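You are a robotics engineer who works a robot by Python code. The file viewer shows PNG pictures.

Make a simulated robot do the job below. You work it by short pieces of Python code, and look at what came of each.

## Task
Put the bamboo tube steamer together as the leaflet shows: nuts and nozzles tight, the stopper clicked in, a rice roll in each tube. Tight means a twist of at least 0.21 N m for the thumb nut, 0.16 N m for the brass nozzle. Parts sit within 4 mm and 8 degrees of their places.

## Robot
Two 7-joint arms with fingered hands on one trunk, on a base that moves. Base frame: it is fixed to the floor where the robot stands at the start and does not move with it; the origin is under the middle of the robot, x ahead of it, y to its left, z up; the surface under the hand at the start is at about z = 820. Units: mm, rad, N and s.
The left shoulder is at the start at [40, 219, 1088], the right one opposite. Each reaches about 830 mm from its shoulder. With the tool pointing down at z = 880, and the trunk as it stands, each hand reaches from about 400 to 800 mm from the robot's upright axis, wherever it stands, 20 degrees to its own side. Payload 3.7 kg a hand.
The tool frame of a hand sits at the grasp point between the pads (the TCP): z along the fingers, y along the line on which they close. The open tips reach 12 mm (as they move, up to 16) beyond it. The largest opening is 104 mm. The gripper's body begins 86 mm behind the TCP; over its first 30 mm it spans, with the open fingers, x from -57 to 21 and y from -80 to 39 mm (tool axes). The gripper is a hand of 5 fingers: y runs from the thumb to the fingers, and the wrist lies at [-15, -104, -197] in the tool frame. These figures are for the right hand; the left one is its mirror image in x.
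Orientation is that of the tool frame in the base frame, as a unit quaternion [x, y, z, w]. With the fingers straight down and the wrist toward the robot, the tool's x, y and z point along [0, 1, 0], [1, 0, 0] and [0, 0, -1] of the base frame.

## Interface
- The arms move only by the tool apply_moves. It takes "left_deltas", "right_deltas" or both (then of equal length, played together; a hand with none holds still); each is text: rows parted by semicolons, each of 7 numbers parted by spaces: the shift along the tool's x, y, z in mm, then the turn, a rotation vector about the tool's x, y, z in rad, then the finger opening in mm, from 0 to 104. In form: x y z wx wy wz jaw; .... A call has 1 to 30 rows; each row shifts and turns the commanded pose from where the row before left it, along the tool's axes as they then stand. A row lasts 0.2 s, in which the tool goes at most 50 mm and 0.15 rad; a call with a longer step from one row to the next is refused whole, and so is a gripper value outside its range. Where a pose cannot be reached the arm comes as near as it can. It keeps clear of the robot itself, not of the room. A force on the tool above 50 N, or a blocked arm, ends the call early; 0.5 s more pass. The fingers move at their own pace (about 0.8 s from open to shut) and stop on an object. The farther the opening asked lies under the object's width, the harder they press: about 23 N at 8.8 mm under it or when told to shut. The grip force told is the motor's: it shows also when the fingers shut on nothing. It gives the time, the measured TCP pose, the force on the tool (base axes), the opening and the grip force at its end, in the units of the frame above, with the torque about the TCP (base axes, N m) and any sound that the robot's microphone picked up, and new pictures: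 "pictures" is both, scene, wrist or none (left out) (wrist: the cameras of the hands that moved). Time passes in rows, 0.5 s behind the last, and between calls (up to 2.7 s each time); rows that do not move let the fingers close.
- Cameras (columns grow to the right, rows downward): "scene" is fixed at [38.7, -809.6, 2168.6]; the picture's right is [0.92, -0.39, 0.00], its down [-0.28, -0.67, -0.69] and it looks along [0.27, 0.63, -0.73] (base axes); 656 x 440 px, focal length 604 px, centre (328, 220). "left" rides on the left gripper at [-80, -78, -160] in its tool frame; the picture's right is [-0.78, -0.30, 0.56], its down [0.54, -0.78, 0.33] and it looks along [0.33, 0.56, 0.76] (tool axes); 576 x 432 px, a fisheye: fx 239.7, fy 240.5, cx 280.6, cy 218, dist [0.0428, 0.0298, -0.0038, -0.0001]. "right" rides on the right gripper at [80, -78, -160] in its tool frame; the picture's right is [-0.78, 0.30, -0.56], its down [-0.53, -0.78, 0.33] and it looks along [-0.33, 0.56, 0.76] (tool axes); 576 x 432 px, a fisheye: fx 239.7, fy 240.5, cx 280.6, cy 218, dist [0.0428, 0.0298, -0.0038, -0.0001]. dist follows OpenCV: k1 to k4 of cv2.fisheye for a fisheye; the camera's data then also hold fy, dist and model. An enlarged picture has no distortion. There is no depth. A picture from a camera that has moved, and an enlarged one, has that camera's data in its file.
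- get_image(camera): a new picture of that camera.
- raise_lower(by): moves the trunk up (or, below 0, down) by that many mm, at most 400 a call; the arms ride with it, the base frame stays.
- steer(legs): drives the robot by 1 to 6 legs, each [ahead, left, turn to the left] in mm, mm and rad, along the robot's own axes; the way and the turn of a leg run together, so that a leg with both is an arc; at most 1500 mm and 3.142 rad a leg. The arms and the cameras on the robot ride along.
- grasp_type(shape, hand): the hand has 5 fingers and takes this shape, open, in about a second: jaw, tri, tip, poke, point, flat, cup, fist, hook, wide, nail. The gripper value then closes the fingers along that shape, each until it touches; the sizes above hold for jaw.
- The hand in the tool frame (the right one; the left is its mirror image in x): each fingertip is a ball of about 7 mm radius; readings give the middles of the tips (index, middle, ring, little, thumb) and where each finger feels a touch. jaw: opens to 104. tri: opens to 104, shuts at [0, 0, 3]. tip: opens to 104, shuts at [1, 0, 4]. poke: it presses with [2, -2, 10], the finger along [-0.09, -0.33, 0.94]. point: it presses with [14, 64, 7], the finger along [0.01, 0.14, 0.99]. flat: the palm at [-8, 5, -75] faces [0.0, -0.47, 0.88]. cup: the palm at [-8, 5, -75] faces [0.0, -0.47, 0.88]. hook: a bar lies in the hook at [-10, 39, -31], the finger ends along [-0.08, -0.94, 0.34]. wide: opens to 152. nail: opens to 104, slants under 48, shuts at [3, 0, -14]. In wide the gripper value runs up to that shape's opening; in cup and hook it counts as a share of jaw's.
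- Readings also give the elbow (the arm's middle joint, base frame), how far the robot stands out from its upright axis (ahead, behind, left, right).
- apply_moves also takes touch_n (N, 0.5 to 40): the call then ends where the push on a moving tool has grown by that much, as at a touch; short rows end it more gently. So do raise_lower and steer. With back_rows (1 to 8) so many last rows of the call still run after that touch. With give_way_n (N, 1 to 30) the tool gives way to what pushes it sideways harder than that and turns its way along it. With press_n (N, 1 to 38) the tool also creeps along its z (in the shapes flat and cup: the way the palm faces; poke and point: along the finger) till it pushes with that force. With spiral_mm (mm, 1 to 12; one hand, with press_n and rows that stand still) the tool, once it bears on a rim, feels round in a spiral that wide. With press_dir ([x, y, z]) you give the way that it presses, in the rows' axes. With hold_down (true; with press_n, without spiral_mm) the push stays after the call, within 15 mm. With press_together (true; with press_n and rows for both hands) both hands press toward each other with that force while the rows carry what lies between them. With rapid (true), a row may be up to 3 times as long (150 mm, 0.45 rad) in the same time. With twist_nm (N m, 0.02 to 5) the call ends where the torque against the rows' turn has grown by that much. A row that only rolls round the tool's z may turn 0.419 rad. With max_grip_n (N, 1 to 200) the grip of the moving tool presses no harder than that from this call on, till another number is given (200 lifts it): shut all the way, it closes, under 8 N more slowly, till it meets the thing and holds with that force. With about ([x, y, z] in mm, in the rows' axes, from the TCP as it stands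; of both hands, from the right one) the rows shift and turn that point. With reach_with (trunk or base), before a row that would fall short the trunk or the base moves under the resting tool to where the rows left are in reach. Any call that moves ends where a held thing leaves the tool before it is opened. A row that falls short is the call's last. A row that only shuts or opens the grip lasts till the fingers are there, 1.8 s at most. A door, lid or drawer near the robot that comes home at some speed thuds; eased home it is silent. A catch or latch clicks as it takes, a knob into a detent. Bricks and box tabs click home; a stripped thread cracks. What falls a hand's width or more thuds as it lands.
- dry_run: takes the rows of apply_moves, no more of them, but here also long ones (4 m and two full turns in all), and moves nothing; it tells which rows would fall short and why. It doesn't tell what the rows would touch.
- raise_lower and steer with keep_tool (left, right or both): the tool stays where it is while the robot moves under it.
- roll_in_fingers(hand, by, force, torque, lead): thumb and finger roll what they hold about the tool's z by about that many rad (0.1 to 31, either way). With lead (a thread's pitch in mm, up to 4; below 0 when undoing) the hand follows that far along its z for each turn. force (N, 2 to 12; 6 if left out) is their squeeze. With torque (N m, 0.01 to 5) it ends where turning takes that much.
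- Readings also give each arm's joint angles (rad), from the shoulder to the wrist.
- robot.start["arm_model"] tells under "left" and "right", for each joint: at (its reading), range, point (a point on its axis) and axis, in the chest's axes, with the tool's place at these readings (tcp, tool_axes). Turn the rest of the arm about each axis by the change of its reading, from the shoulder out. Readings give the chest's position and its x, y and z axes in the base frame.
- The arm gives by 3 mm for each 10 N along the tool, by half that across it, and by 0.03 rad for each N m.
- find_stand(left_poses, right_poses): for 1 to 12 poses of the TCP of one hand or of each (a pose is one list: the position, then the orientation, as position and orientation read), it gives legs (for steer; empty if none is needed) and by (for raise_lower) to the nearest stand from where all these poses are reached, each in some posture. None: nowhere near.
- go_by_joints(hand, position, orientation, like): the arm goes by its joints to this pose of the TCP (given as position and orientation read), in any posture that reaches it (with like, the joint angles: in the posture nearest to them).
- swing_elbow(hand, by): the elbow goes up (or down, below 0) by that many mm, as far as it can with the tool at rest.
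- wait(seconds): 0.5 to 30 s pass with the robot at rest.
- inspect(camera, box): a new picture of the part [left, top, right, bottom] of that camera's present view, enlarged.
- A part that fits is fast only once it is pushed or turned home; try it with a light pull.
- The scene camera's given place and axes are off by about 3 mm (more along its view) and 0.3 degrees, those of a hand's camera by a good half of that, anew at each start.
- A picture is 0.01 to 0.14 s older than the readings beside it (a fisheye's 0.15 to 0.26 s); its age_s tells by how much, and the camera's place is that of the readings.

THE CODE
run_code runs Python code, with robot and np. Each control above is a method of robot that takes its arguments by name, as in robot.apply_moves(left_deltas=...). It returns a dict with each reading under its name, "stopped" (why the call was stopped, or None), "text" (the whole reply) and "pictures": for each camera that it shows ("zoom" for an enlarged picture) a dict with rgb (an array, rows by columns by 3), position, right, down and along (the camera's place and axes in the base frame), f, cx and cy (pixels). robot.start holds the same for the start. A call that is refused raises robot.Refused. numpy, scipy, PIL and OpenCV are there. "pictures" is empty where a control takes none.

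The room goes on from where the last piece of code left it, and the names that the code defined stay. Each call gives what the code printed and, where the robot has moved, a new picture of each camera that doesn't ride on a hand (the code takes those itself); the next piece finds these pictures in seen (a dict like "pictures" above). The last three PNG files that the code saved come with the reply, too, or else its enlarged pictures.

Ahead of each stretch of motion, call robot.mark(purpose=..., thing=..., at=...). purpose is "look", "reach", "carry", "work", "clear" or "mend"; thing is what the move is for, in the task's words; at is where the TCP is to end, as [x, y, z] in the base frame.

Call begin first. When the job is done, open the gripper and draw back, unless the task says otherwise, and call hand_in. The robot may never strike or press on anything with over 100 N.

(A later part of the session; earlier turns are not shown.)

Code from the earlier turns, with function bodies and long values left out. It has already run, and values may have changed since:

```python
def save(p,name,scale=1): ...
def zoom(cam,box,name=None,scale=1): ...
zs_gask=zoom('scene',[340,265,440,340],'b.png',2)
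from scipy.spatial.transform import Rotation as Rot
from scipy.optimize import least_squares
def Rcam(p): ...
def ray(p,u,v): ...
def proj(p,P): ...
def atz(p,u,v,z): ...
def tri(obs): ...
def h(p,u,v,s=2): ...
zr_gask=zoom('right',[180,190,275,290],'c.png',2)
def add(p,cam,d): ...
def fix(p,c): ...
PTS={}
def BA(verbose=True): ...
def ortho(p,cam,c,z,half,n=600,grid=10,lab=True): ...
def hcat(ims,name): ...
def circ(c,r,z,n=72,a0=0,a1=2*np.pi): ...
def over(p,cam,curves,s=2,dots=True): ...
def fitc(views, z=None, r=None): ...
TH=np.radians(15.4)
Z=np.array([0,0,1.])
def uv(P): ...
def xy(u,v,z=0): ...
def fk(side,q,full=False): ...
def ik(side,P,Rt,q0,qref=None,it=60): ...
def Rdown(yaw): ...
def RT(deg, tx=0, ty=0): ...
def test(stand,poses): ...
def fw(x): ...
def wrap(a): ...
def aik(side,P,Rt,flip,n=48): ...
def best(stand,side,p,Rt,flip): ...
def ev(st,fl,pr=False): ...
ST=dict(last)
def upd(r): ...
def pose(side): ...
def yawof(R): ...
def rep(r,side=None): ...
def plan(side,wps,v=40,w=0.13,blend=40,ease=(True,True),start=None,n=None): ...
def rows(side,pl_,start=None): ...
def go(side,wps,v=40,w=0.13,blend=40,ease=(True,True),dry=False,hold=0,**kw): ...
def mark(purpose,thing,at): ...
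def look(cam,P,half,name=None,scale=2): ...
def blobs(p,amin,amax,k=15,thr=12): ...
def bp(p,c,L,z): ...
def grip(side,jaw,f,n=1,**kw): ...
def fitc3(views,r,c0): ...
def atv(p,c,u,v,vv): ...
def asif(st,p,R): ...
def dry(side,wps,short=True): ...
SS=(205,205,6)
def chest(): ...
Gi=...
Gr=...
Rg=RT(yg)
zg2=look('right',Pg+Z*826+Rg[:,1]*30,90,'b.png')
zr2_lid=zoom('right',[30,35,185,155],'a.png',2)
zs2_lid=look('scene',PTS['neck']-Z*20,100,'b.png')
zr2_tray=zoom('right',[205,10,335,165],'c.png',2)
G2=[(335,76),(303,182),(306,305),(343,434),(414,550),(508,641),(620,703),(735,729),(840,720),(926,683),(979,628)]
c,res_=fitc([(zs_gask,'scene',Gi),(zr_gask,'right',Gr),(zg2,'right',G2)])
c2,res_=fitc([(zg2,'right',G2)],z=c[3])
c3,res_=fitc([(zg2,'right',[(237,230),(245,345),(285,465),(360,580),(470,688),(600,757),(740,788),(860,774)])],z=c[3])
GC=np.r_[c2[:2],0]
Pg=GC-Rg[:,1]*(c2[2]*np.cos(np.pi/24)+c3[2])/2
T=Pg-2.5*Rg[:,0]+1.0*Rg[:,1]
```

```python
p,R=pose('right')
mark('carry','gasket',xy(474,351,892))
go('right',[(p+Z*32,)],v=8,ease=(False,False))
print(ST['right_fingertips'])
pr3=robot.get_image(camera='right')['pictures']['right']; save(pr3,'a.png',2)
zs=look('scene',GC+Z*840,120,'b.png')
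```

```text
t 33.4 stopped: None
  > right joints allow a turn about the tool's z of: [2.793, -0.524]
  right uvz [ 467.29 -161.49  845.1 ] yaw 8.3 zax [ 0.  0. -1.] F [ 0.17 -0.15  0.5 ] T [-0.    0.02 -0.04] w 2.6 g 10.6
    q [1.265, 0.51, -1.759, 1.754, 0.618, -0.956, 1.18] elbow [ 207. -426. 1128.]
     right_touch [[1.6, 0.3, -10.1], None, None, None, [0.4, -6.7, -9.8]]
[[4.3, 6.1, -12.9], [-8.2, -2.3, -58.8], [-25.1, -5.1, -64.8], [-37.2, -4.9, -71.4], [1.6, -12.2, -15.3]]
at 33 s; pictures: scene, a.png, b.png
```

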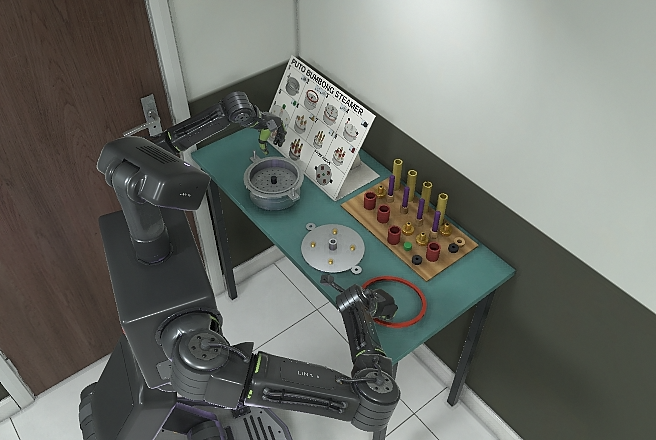

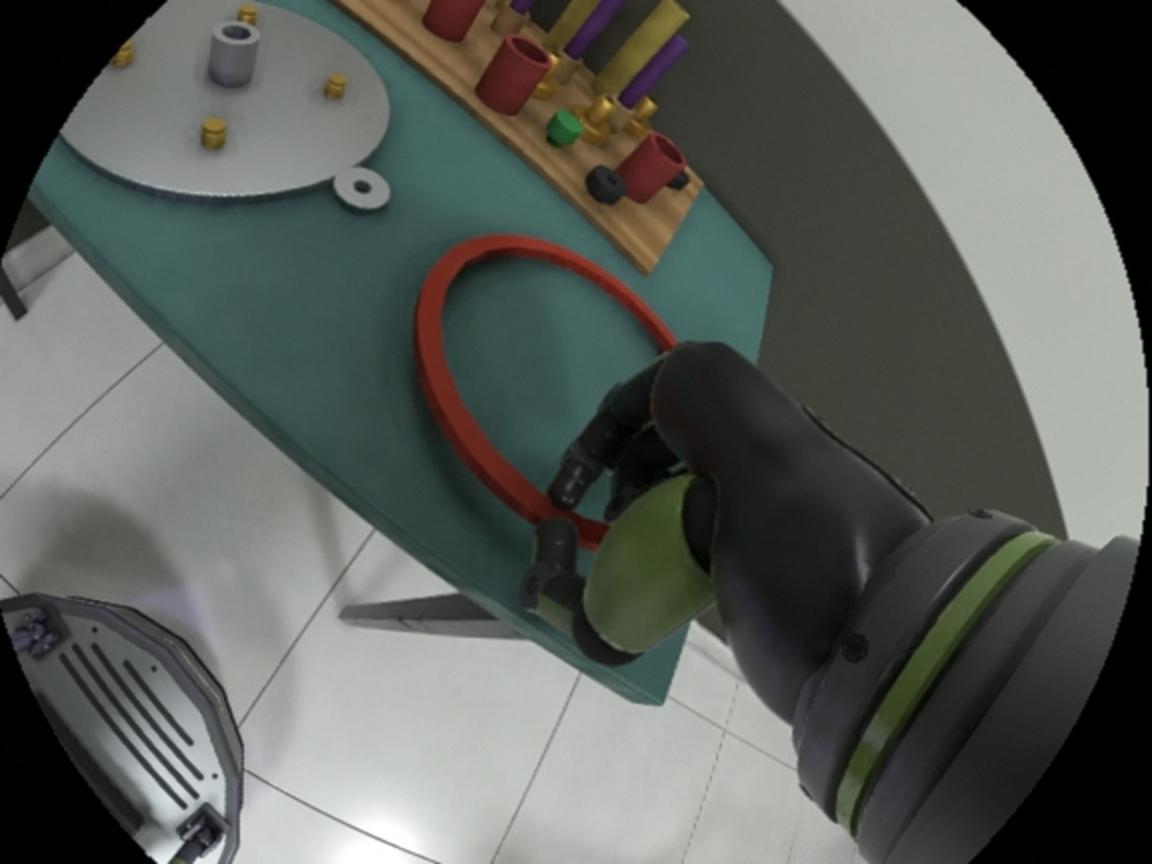

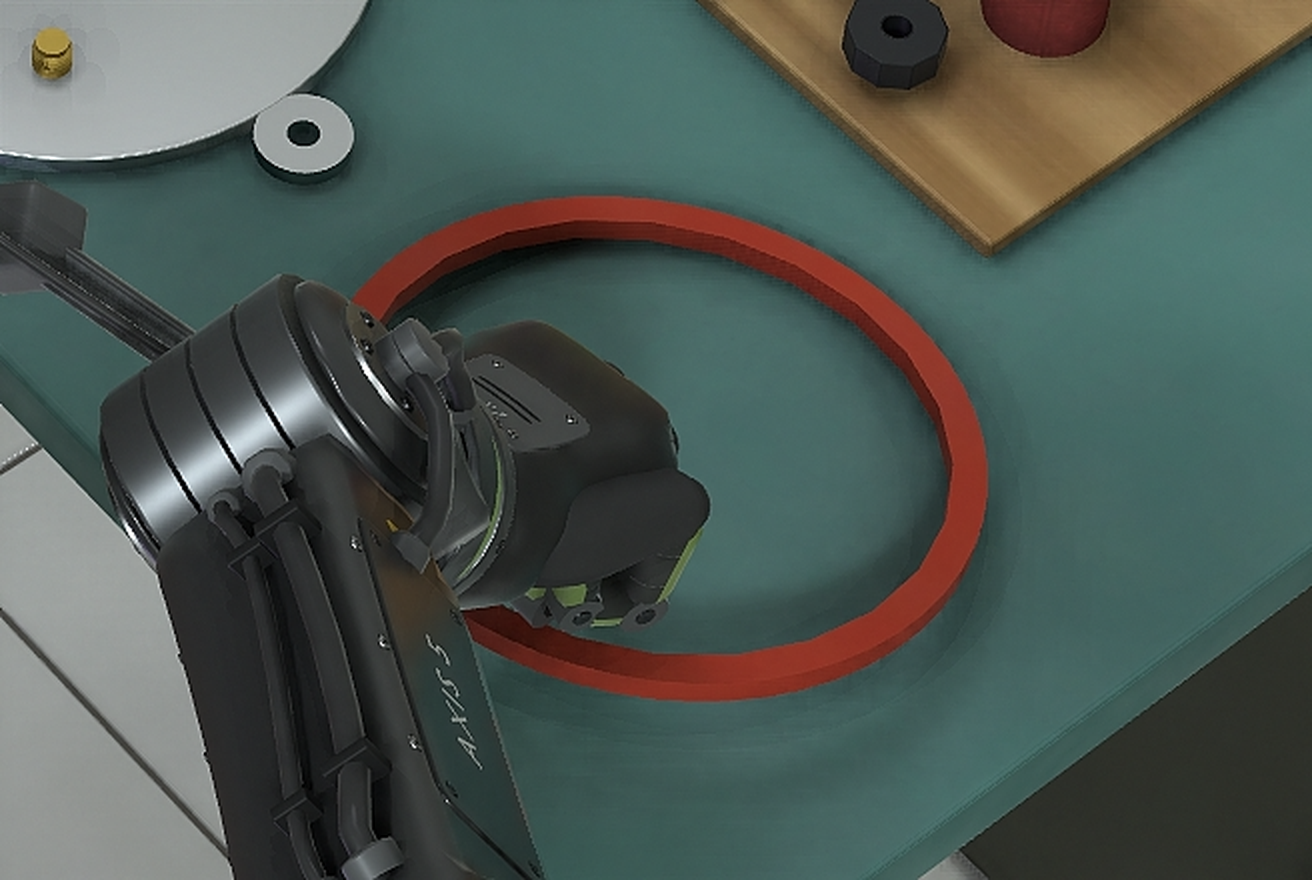

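```python
zg4=zoom('right',[200,110,350,285],'a.png',2)
Ls=[(389,301),(440,262),(500,235),(570,222),(645,222),(720,233),(793,258),(857,298),(910,350),(942,405),(952,467),(945,527),(915,581),(868,620),(806,646),(733,656),(655,652)]
c,n_,res_=fitc3([(zs,'scene',Ls)],82.3,GC+Z*842); print(uv(c),uv(n_),res_)
```

```text
[ 544.71 -150.69  852.03] [0.15 0.07 1.  ] [ 0.9 -0.1 -0.2 -0.7 -0.8  0.3  1.   0.5  0.2 -0.2 -1.4 -0.5  0.5  0.9  0.8 -0.2 -1. ]
at 33 s; pictures: a.png
```

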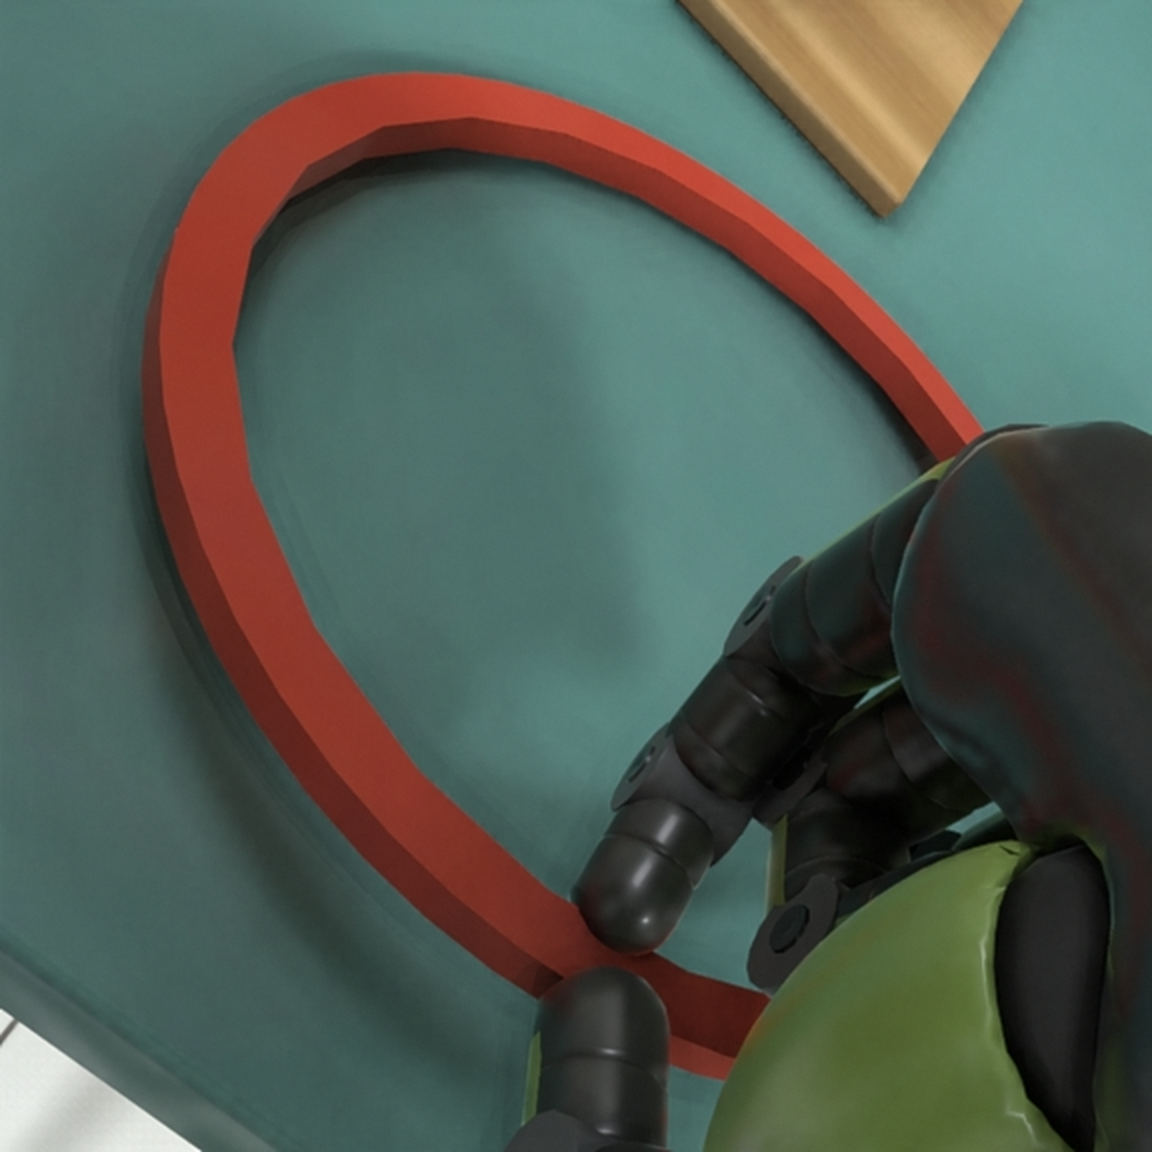

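```python
Lr=[(733,216),(657,170),(567,133),(474,117),(383,127),(305,166),(253,247),(233,347),(251,483),(314,628),(419,773)]
c,n_,res_=fitc3([(zs,'scene',Ls),(zg4,'right',Lr)],82.3,GC+Z*845); print(uv(c),uv(n_),res_)
n1=n_/np.linalg.norm(n_); print('tilt',np.degrees(np.arccos(n1[2])),'lowest top z',c[2]-92.5*np.sqrt(1-n1[2]**2))
p,R=pose('right'); print('tool',R.T@(c-p),R.T@n1)
```

```text
[ 547.09 -148.47  848.08] [0.15 0.06 1.  ] [ 0.6 -0.7 -1.1 -1.7 -1.8 -0.7  0.3  0.2  0.1 -0.  -1.  -0.2  0.7  1.   0.8 -0.3 -1.1  0.1  0.8  1.3  1.1  0.8  1.1  0.4  0.4  0.4  0.  -0.5]
tilt 9.06371103291902 lowest top z 833.512299172849
tool [ 1.41 80.84 -2.98] [ 0.04  0.15 -0.99]
at 33 s; pictures: none, as the robot has not moved
```

```python
p,R=pose('right')
go('right',[(p+Z*50,)],v=10,ease=(False,False))
print(ST['right_fingertips'])
zg5=zoom('right',[200,110,350,285],'a.png',2)
zs=look('scene',GC+Z*890,120,'b.png')
```

```text
t 34.8 stopped: None
  > right joints allow a turn about the tool's z of: [2.443, -3.316]
  right uvz [ 466.1  -160.54  894.9 ] yaw 8.3 zax [ 0.  0. -1.] F [ 0.67 -0.19  0.2 ] T [-0.03  0.06  0.  ] w 1.9 g 9.9
    q [1.358, 0.534, -1.723, 1.834, 0.724, -1.031, 1.152] elbow [ 206. -435. 1156.]
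     right_touch [[2.1, 0.6, -9.9], None, None, None, [0.2, -7.3, -8.5]]
[[4.3, 6.1, -12.9], [-8.2, -2.3, -58.8], [-25.1, -5.1, -64.8], [-37.2, -4.9, -71.4], [3.4, -12.2, -15.9]]
at 35 s; pictures: scene, a.png, b.png
```

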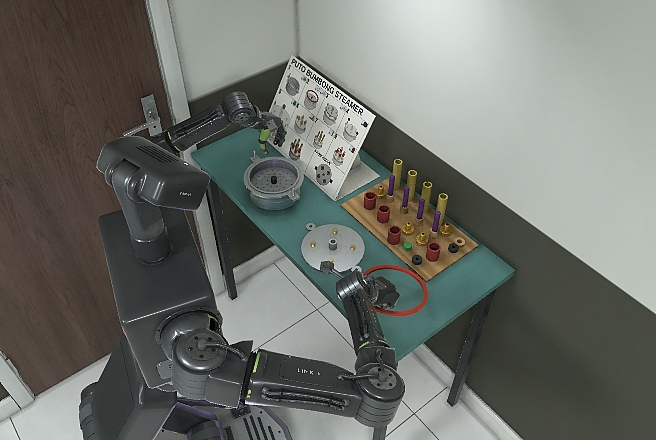

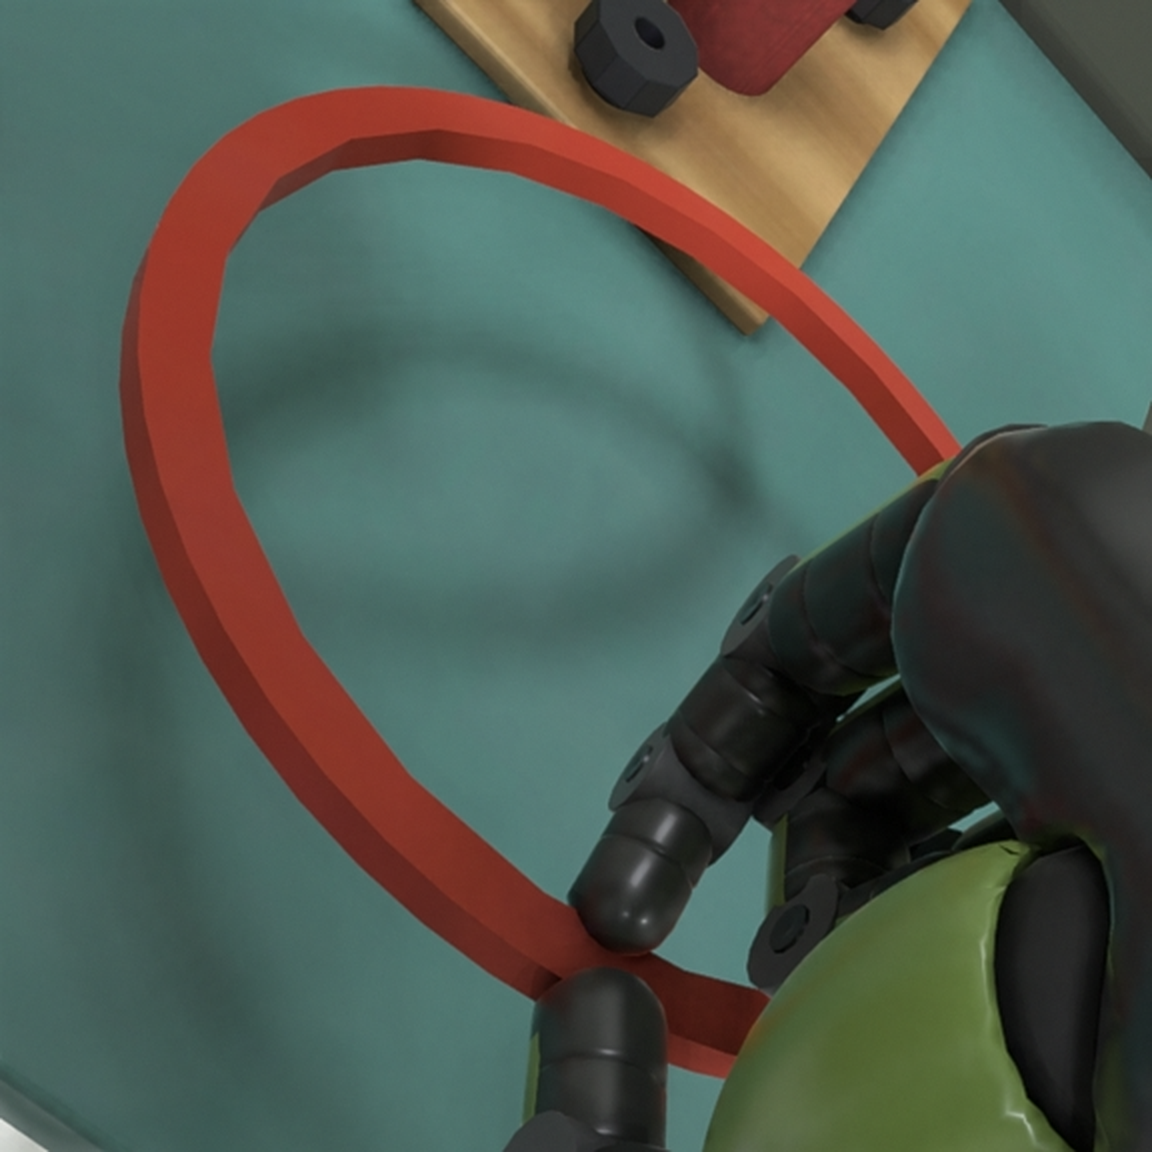

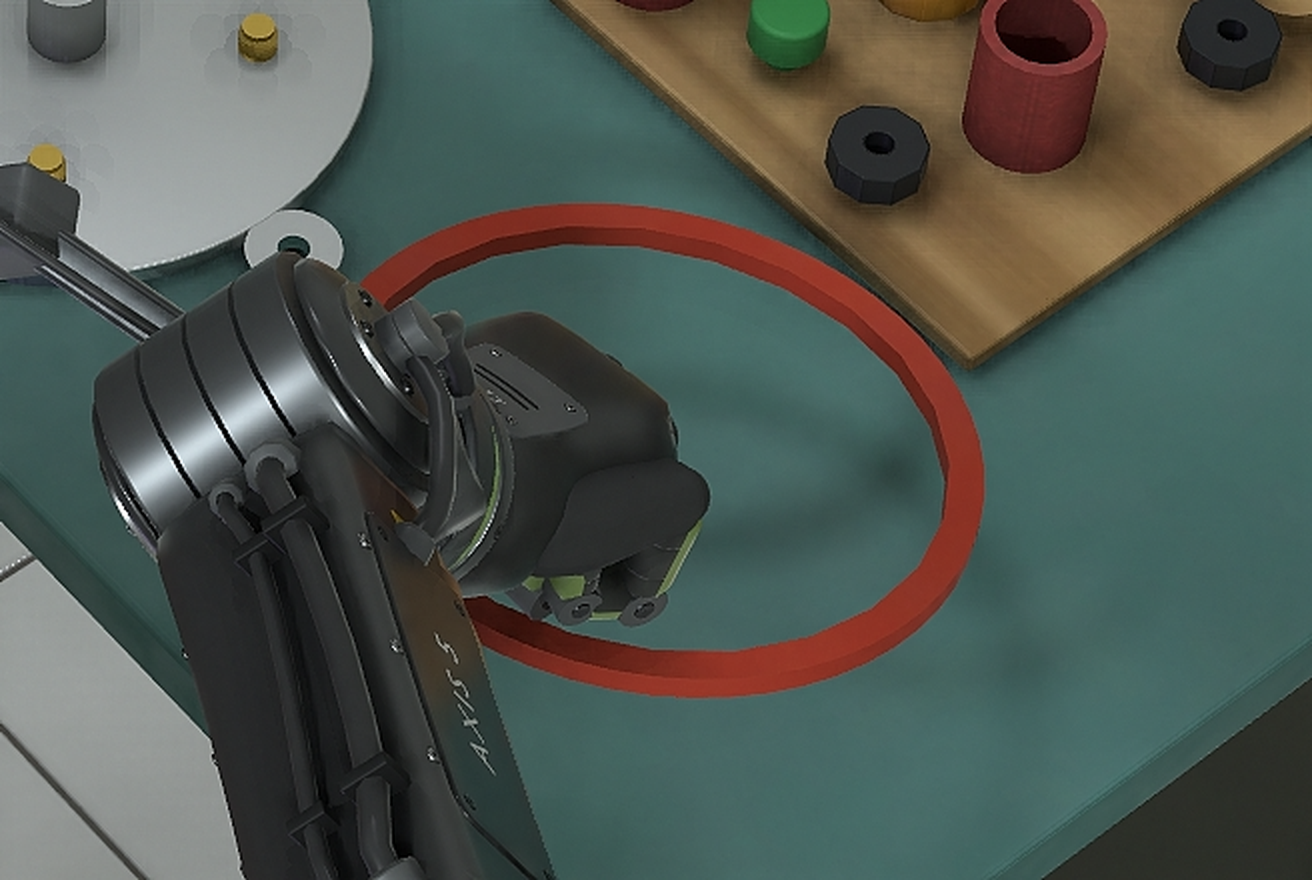

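```python
C,Rc=chest()
def fin(P,st=SS):
    su,sv,hd=st; Rq=Rot.from_euler('z',TH+np.radians(hd)).as_matrix(); x,y,a=ST['robot x, y, heading']; Rn=Rot.from_euler('z',a).as_matrix()
    return uv(Rq@Rn.T@(np.array(P)-np.array([x,y,0]))+xy(su,sv,0))
for pk,Rk in [((535,595,965),RT(-15)),((545,600,975),RT(-20,-12))]:
    P_,R_=asif(SS,pk,Rk); print(pk,uv(R_[:,2]),'cam',fin(P_+R_@[-80,-78,-160]),'wrist',fin(P_+R_@[15,-104,-197]))
    Q,M,El=aik('left',Rc.T@(P_-C),Rc.T@R_,False)
    for i in np.where(M>0.05)[0]:
        e=fin(Rc@El[i]+C)
        if e[2]<1100: print(Q[i],round(M[i],2),e.round())
```

```text
(535, 595, 965) [ 0.  0. -1.] cam [ 438.95  537.91 1125.  ] wrist [ 438.43  636.41 1162.  ]
[ 0.15  0.38  0.55  2.24  0.81 -1.96 -0.38] 0.05 [271. 562. 933.]
[ 0.09  0.48  0.51  2.24  0.89 -1.87 -0.29] 0.14 [249. 587. 943.]
[ 0.03  0.58  0.47  2.24  0.96 -1.77 -0.22] 0.24 [229. 612. 957.]
[-0.03  0.68  0.44  2.24  1.02 -1.67 -0.15] 0.27 [211. 635. 976.]
[-0.1   0.78  0.42  2.24  1.07 -1.56 -0.09] 0.27 [196. 657. 998.]
[-0.16  0.88  0.4   2.24  1.11 -1.45 -0.03] 0.27 [ 183.  678. 1023.]
[-0.24  0.99  0.4   2.24  1.15 -1.34  0.02] 0.27 [ 173.  696. 1050.]
[-0.33  1.09  0.41  2.24  1.19 -1.23  0.07] 0.27 [ 166.  711. 1081.]
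(545, 600, 975) [ 0.16 -0.14 -0.98] cam [ 414.68  562.3  1115.29] wrist [ 416.05  662.9  1146.07]
[ 0.19  0.24  0.73  2.21  0.91 -1.93 -0.62] 0.08 [287. 525. 921.]
[ 0.12  0.32  0.69  2.21  0.98 -1.83 -0.54] 0.17 [261. 548. 925.]
[ 0.04  0.41  0.65  2.21  1.04 -1.73 -0.48] 0.28 [236. 570. 933.]
[-0.03  0.5   0.61  2.21  1.1  -1.63 -0.42] 0.3 [214. 593. 945.]
[-0.11  0.6   0.59  2.21  1.15 -1.52 -0.37] 0.3 [193. 615. 961.]
[-0.18  0.69  0.57  2.21  1.2  -1.41 -0.32] 0.3 [174. 636. 981.]
[-0.26  0.79  0.55  2.21  1.24 -1.29 -0.28] 0.3 [ 159.  656. 1004.]
[-0.35  0.88  0.55  2.21  1.28 -1.18 -0.24] 0.3 [ 146.  675. 1030.]
[-0.45  0.98  0.56  2.21  1.31 -1.06 -0.2 ] 0.3 [ 137.  691. 1059.]
[-0.57  1.07  0.6   2.21  1.34 -0.94 -0.17] 0.3 [ 131.  706. 1089.]
at 35 s; pictures: none, as the robot has not moved
```

```python
P_,R_=asif(SS,(535,612,968),RT(-15)); ql=np.array([0.1,0.48,0.53,2.22,0.88,-1.86,-0.3]); q0=np.array(ST['left_joint angles'])
T=np.array([uv(Rc@fk('left',q0+(ql-q0)*s)[0]+C) for s in np.linspace(0,1,6)]); print(T)
mark('clear','perforated plate',P_)
r=robot.go_by_joints(hand='left',position=list(map(float,P_)),orientation=list(map(float,Rot.from_matrix(R_).as_quat())),like=list(map(float,ql))); rep(r,'left'); print('final elbow',fin(r['left_elbow']))
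Pr,Rr=asif(SS,(474,351,990),RT(35))
mark('carry','gasket',Pr)
p,R=pose('right')
go('right',[(p+Z*70+(Pr-p)*[.2,.2,0],),(Pr,Rr)],v=26,w=0.08,blend=60)
print(ST['stands out']); print(ST['right_fingertips'])
zg6=zoom('right',[200,110,350,285],'a.png',1)
```

```text
[[ 545.87  397.35 1015.48]
 [ 526.13  367.53  997.83]
 [ 507.2   337.58  984.92]
 [ 489.12  307.98  976.1 ]
 [ 471.87  278.99  970.77]
 [ 455.41  250.69  968.44]]
t 36.3 stopped: None
  left uvz [453.72 253.93 967.3 ] yaw -36.6 zax [-0. -0. -1.] F [-0.37 -0.21 -0.4 ] T [0.07 0.   0.02] w 37.9 g 0.1
    q [-0.124, 0.824, 0.456, 2.201, 1.115, -1.532, -0.112] elbow [ 153.  434. 1007.]
final elbow [ 188.84  666.94 1007.4 ]
t 39.5 stopped: None
  > right joints allow a turn about the tool's z of: [1.396, -3.84]
  right uvz [299.91  34.81 989.7 ] yaw 13.3 zax [ 0.  0. -1.] F [-0.88 -0.17  0.8 ] T [0.   0.05 0.01] w 2.2 g 10.3
    q [1.47, -0.002, -1.635, 2.217, 0.805, -1.667, 1.686] elbow [ 291. -290. 1188.]
     right_touch [[0.8, 0.3, -9.3], None, None, None, [0.6, -7.5, -8.7]]
[434.0, 301.0, 531.0, 271.0]
[[5.1, 4.4, -14.5], [-8.2, -2.3, -58.8], [-25.1, -5.1, -64.8], [-37.2, -4.9, -71.4], [3.1, -12.6, -15.4]]
at 40 s; pictures: scene, a.png
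```

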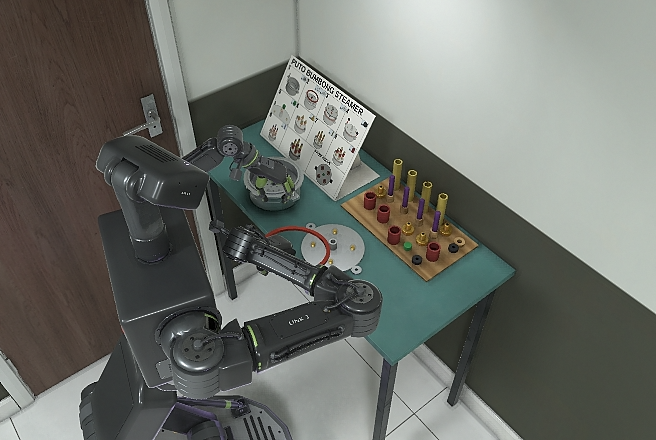

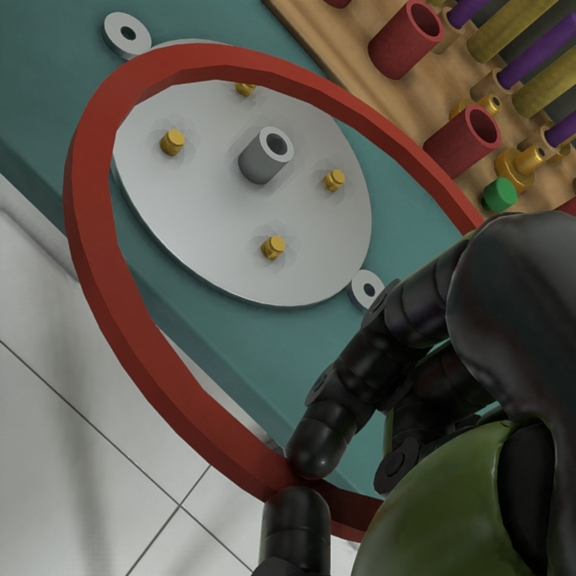

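```python
mark('clear','left arm',pose('left')[0])
r=robot.swing_elbow(hand='left',by=-62); rep(r,'left'); fe=fin(r['left_elbow']); print('final elbow',fe,r['stands out'])
if fe[1]<615:
    x,y,a=ST['robot x, y, heading']; d=xy(SS[0],SS[1])[:2]-[x,y]; th=TH+np.radians(SS[2])-a
    c_,s_=np.cos(-a-th/2),np.sin(-a-th/2); b=np.array([[c_,-s_],[s_,c_]])@d/np.sinc(th/2/np.pi); print(b,th)
    mark('carry','gasket',xy(474,351,990))
    r=robot.steer(legs=[[float(b[0]),float(b[1]),float(th)]]); rep(r); print(r['robot x, y, heading'],uv(r['robot x, y, heading'][:2]),r['stands out'],r['chest position'])
    pl4=robot.get_image(camera='left')['pictures']['left']; pr4=robot.get_image(camera='right')['pictures']['right']; save(pl4,'a.png',2); save(pr4,'b.png',2)
```

```text
t 40.6 stopped: None
  left uvz [453.77 253.71 967.5 ] yaw -36.4 zax [-0. -0. -1.] F [-0.01 -0.41 -0.2 ] T [-0.02  0.01  0.01] w 37.9 g 0.0
    q [0.115, 0.478, 0.548, 2.201, 0.904, -1.89, -0.332] elbow [185. 338. 946.]
final elbow [253.94 589.59 945.8 ] [434.0, 302.0, 464.0, 271.0]
[190.32 224.78] 0.3765004599267865
t 43.3 stopped: None
  left uvz [535.36 618.85 968.7 ] yaw -14.9 zax [-0. -0. -1.] F [ 0.24 -0.27  0.8 ] T [0.   0.   0.03] w 37.9 g 0.1
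    q [0.115, 0.482, 0.545, 2.203, 0.904, -1.89, -0.328] elbow [257. 597. 944.]
  right uvz [473.81 357.72 991.2 ] yaw 34.9 zax [ 0.  0. -1.] F [ 0.51 -0.04  0.6 ] T [-0.04  0.04  0.01] w 2.0 g 10.0
    q [1.471, -0.003, -1.628, 2.217, 0.81, -1.669, 1.684] elbow [ 581.   54. 1187.]
     right_touch [[0.4, -0.2, -9.2], None, None, None, [0.2, -7.6, -9.2]]
[146.1, 265.4, 0.378] [211.33 217.07] [434.0, 302.0, 464.0, 271.0] [143.2, 264.9, 1218.8]
at 43 s; pictures: scene, a.png, b.png
```

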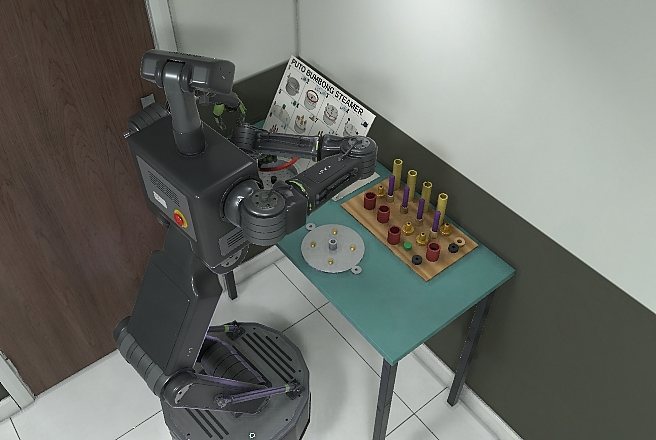

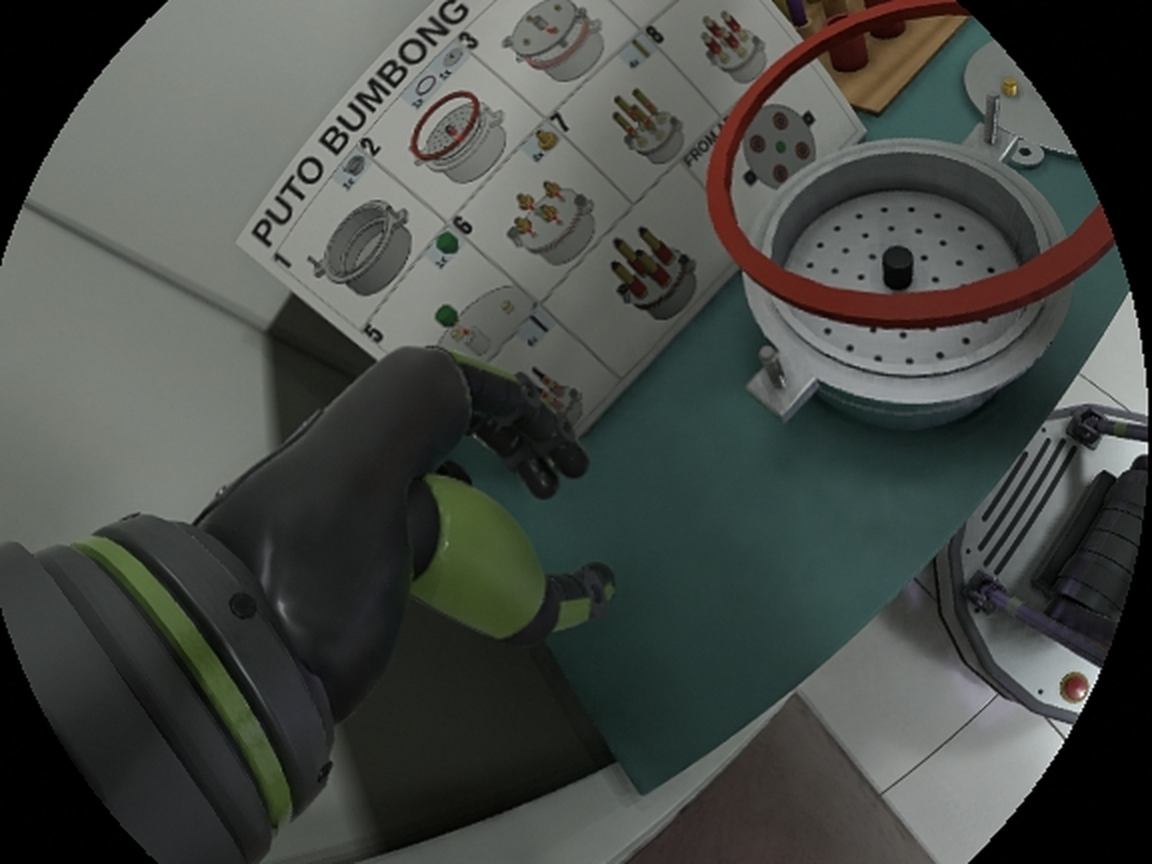

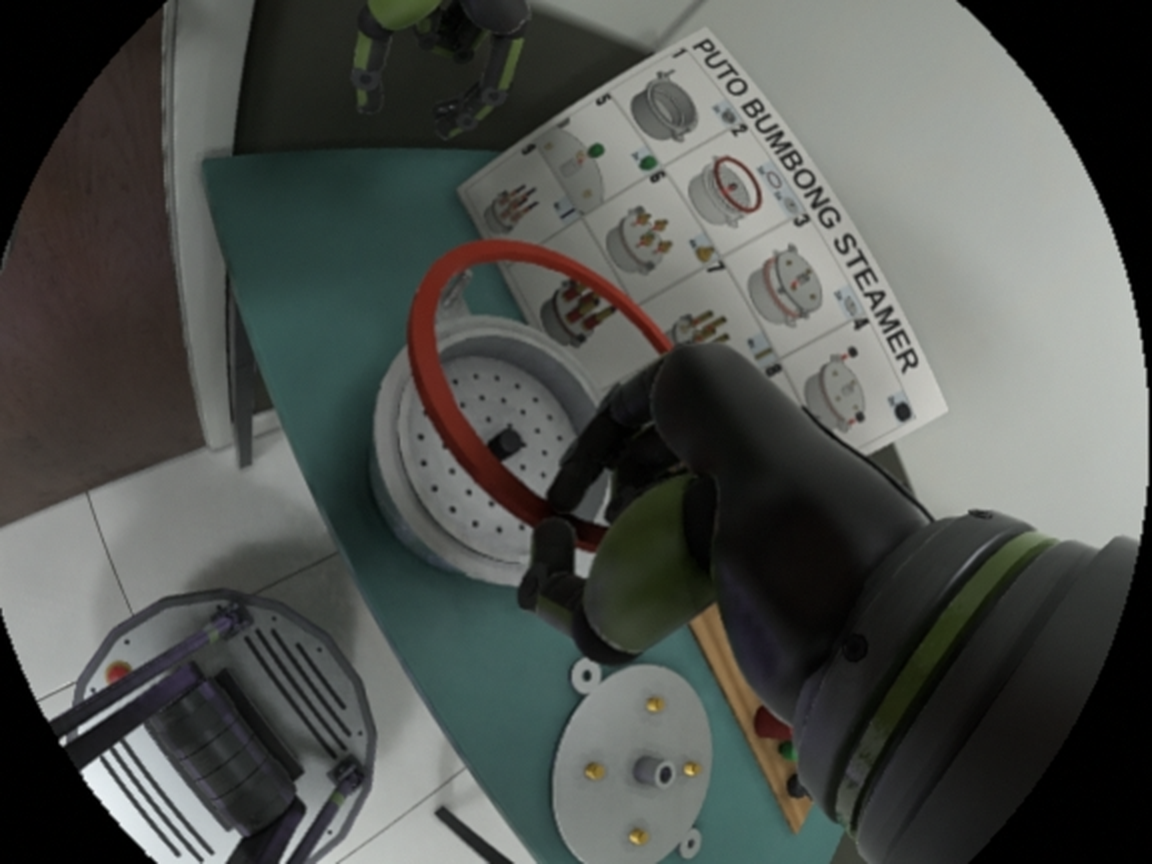

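```python
zl5=zoom('left',[345,35,545,225],'a.png',2)
zr5=zoom('right',[175,110,350,300],'b.png',2)
zr5b=zoom('right',[265,320,365,430],'c.png',2)
def px(p,c,P): return ((proj(fix(p,c),P)+.5)*2-.5).round(1)
print(px(zl5,'left',[PTS['sL'],PTS['sR']]),px(zr5,'right',[PTS['sL']]),px(zr5b,'right',[PTS[k] for k in ['eL','eR','neck','l1','l2','l3','l4']]))
```

```text
[[ 263.5 1030.1]
 [ 766.5  541.9]] [[424.2 202.7]] [[ 357.8  146.5]
 [ 817.1 1021.9]
 [ 673.6  614.8]
 [ 630.5  280.8]
 [ 800.3  600.9]
 [ 608.7  964.8]
 [ 412.4  585.7]]
at 43 s; pictures: a.png, b.png, c.png
```

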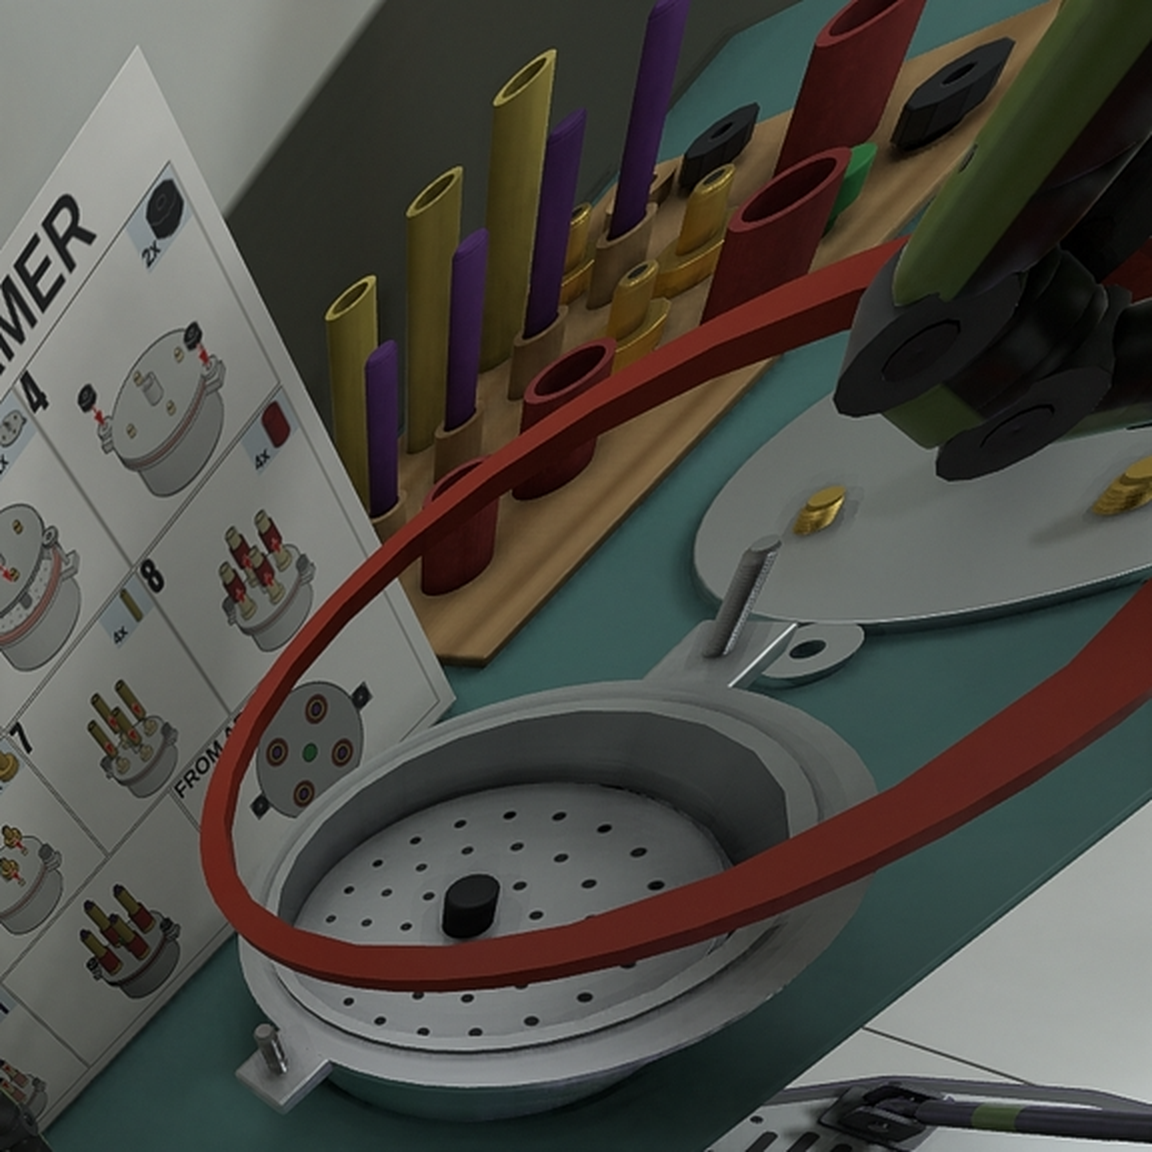

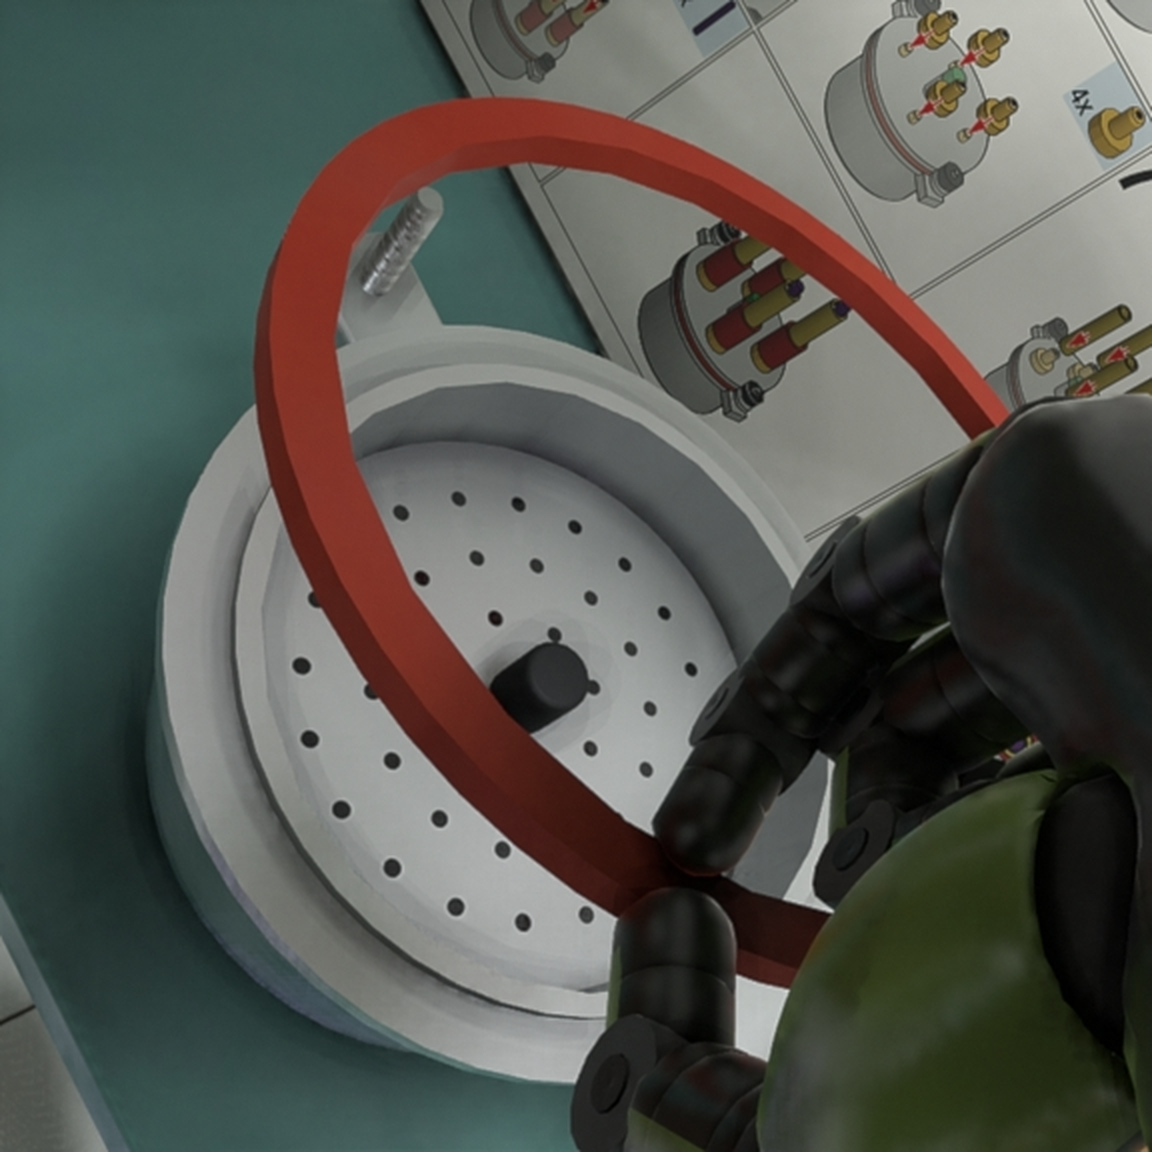

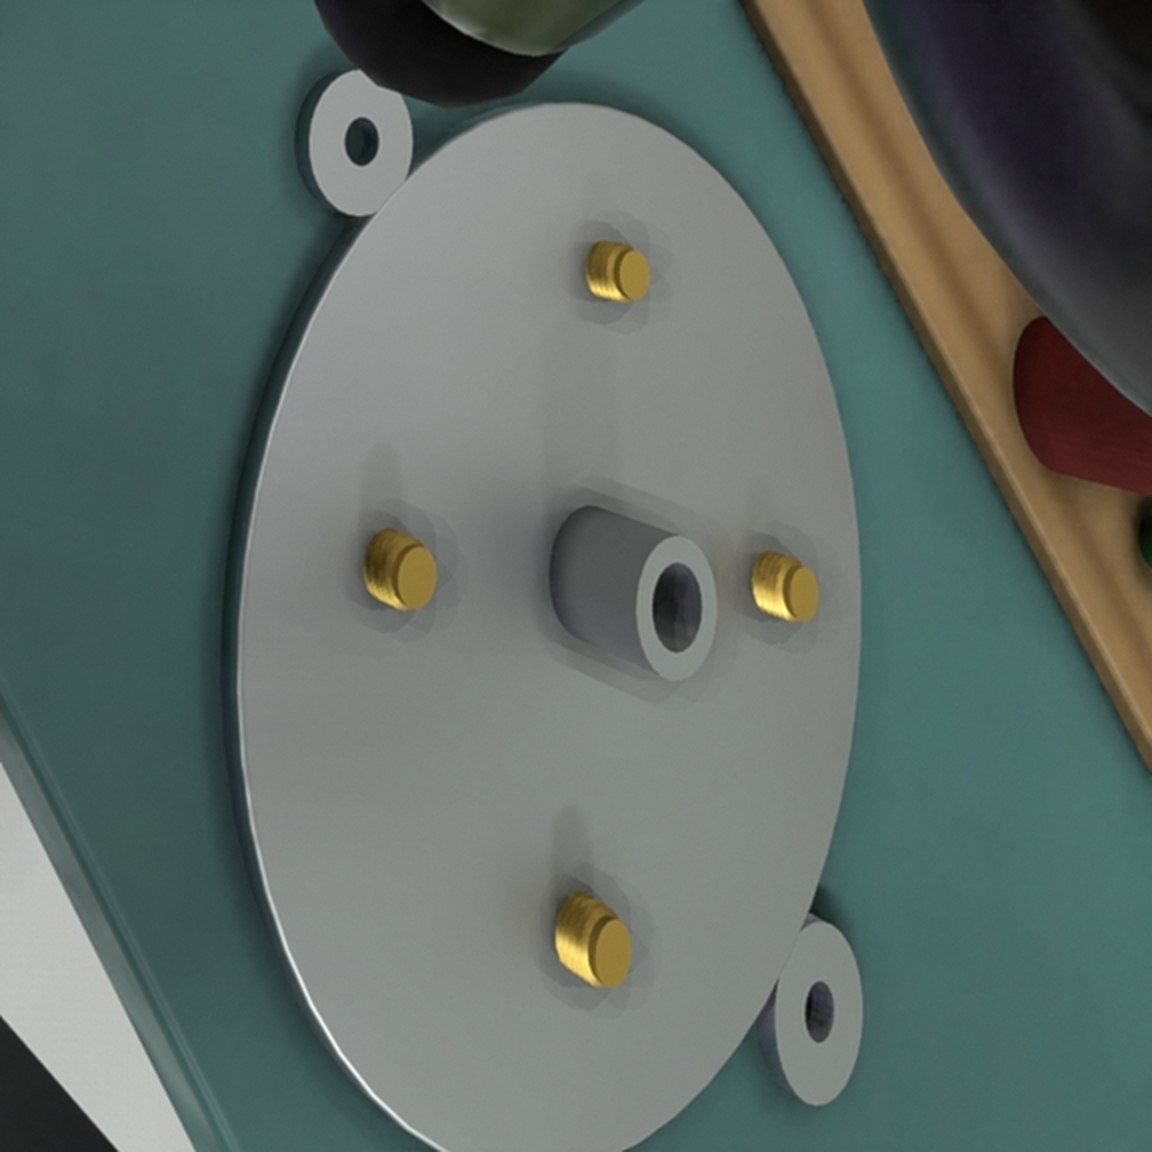

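```python
add(zr5b,'right',dict(eL=(361,141),eR=(819,1011),neck=(677,607),l1=(634,275),l2=(801,594),l3=(610,953),l4=(417,578)))
add(zr5,'right',dict(sL=(429,202))); add(zl5,'left',dict(sL=(264,1030),sR=(765,541),T1=(352,297),T2=(435,192),T3=(525,78),N2=(641,272),N3=(716,180),A=(961,73),l1=(827,497),eL=(808,650)))
add(zs,'scene',dict()) 
_=BA(False)
for k in ['sL','sR','neck','eL','eR','l1','l2','l3','l4']: print(k,uv(PTS[k]))
def fitring(groups,c0,n0=(0,0)):
    # groups: (p,cam,pts,radius,dz below the top face)
    G=[(np.array([ray(fix(p,c),*h(p,u,v)[1:]) for u,v in L]),r,dz) for p,c,L,r,dz in groups]
    def f(x):
        n_=np.array([x[3],x[4],1.]); n_/=np.linalg.norm(n_); o=[]
        for RS,r,dz in G:
            c=x[:3]-n_*dz; O=RS[:,0];D=RS[:,1]; P=O+D*(((c-O)@n_)/(D@n_))[:,None]; o.append(np.linalg.norm(P-c,axis=1)-r)
        return np.concatenate(o)
    s=least_squares(f,np.r_[c0,n0],loss='soft_l1'); n_=np.array([s.x[3],s.x[4],1.]); return s.x[:3],n_/np.linalg.norm(n_),s.fun.round(1)
p,R=pose('right')
c,n1,res_=fitring([(zl5,'left',[(234,872),(250,905),(294,930),(362,946),(457,946),(575,922),(720,872),(885,790),(1068,663)],82.3,0),(zl5,'left',[(905,237),(750,302),(600,378),(460,473),(350,578),(270,675),(225,750)],92.5,0),
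 (zr5,'right',[(351,243),(336,336),(355,460),(419,597),(514,720),(626,820)],82.3,0),(zr5,'right',[(500,97),(620,118),(750,178),(880,272),(980,380),(380,125)],92.5,0)],p+R@[3,80,0],(0.1,0.15))
print(uv(c),uv(n1),res_,'tilt',np.degrees(np.arccos(n1[2])),'tool',R.T@(c-p),R.T@n1)
c4,res_=fitc([(zr5,'right',[(235,640),(250,735),(300,845),(390,945),(480,997),(590,1017),(480,364),(570,378),(680,430),(770,515)]),(zl5,'left',[(268,905),(300,985),(370,1033),(470,1050),(580,1025),(700,965),(820,795),(790,735),(700,700),(560,703),(400,757)])]); print('lip outer',uv(c4[:2]),c4[2:],res_)
c4,res_=fitc([(zr5,'right',[(162,650),(185,500),(175,760),(240,900),(350,1010),(480,1072),(450,324),(600,355),(720,430)]),(zl5,'left',[(240,960),(270,1015),(400,1083),(500,1083),(640,1038),(780,955),(876,790),(840,725),(600,680),(450,717)])]); print('flange',uv(c4[:2]),c4[2:],res_)
```

```text
cal [[-1.59 -0.94  8.19 -4.01 -1.25 -5.62]
 [ 0.04  0.44 -0.95 -4.01  2.08 -3.4 ]
 [-0.09  1.27  1.04 -1.69  2.14 -5.09]] cost 451.88175064061033
sL [546.26 507.13 929.  ]
sR [544.61 295.27 929.1 ]
neck [546.92 107.82 853.96]
eL [546.01 213.66 827.65]
eR [547.96   2.2  827.74]
l1 [587.43 149.16 838.62]
l2 [588.12  67.47 838.58]
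l3 [506.23  66.37 838.61]
l4 [505.65 148.08 838.75]
[538.41 408.41 987.8 ] [0.11 0.14 0.98] [-0.7  1.1  0.1  0.   0.3  0.   0.1  0.3  0.6 -0.7 -0.8  1.6  2.9 -1.1 -2.8 -2.3 -0.1 -0.7 -0.5 -0.4 -0.3  0.1 -0.   0.2  0.1  0.9  0.1 -0.8] tilt 10.236507335653256 tool [ 4.65 81.97  3.72] [ 0.06  0.17 -0.98]
lip outer [544.57 400.98] [ 79.16 902.  ] [ 0.5  0.6  0.9  1.2  1.1  0.4  0.3 -0.   1.2  2.7  0.4 -2.7  0.1  1.9 -1.6 -3.7 -0.2  1.3  0.1 -2.2 -2. ]
flange [547.37 400.52] [ 93.66 895.27] [ 1.   1.7  1.9  2.2  1.6  0.7  0.8  0.5  1.2 -1.  -1.4  1.7  0.  -5.2 -5.3 -0.   1.5 -0.7 -1.1]
at 43 s; pictures: none, as the robot has not moved
```

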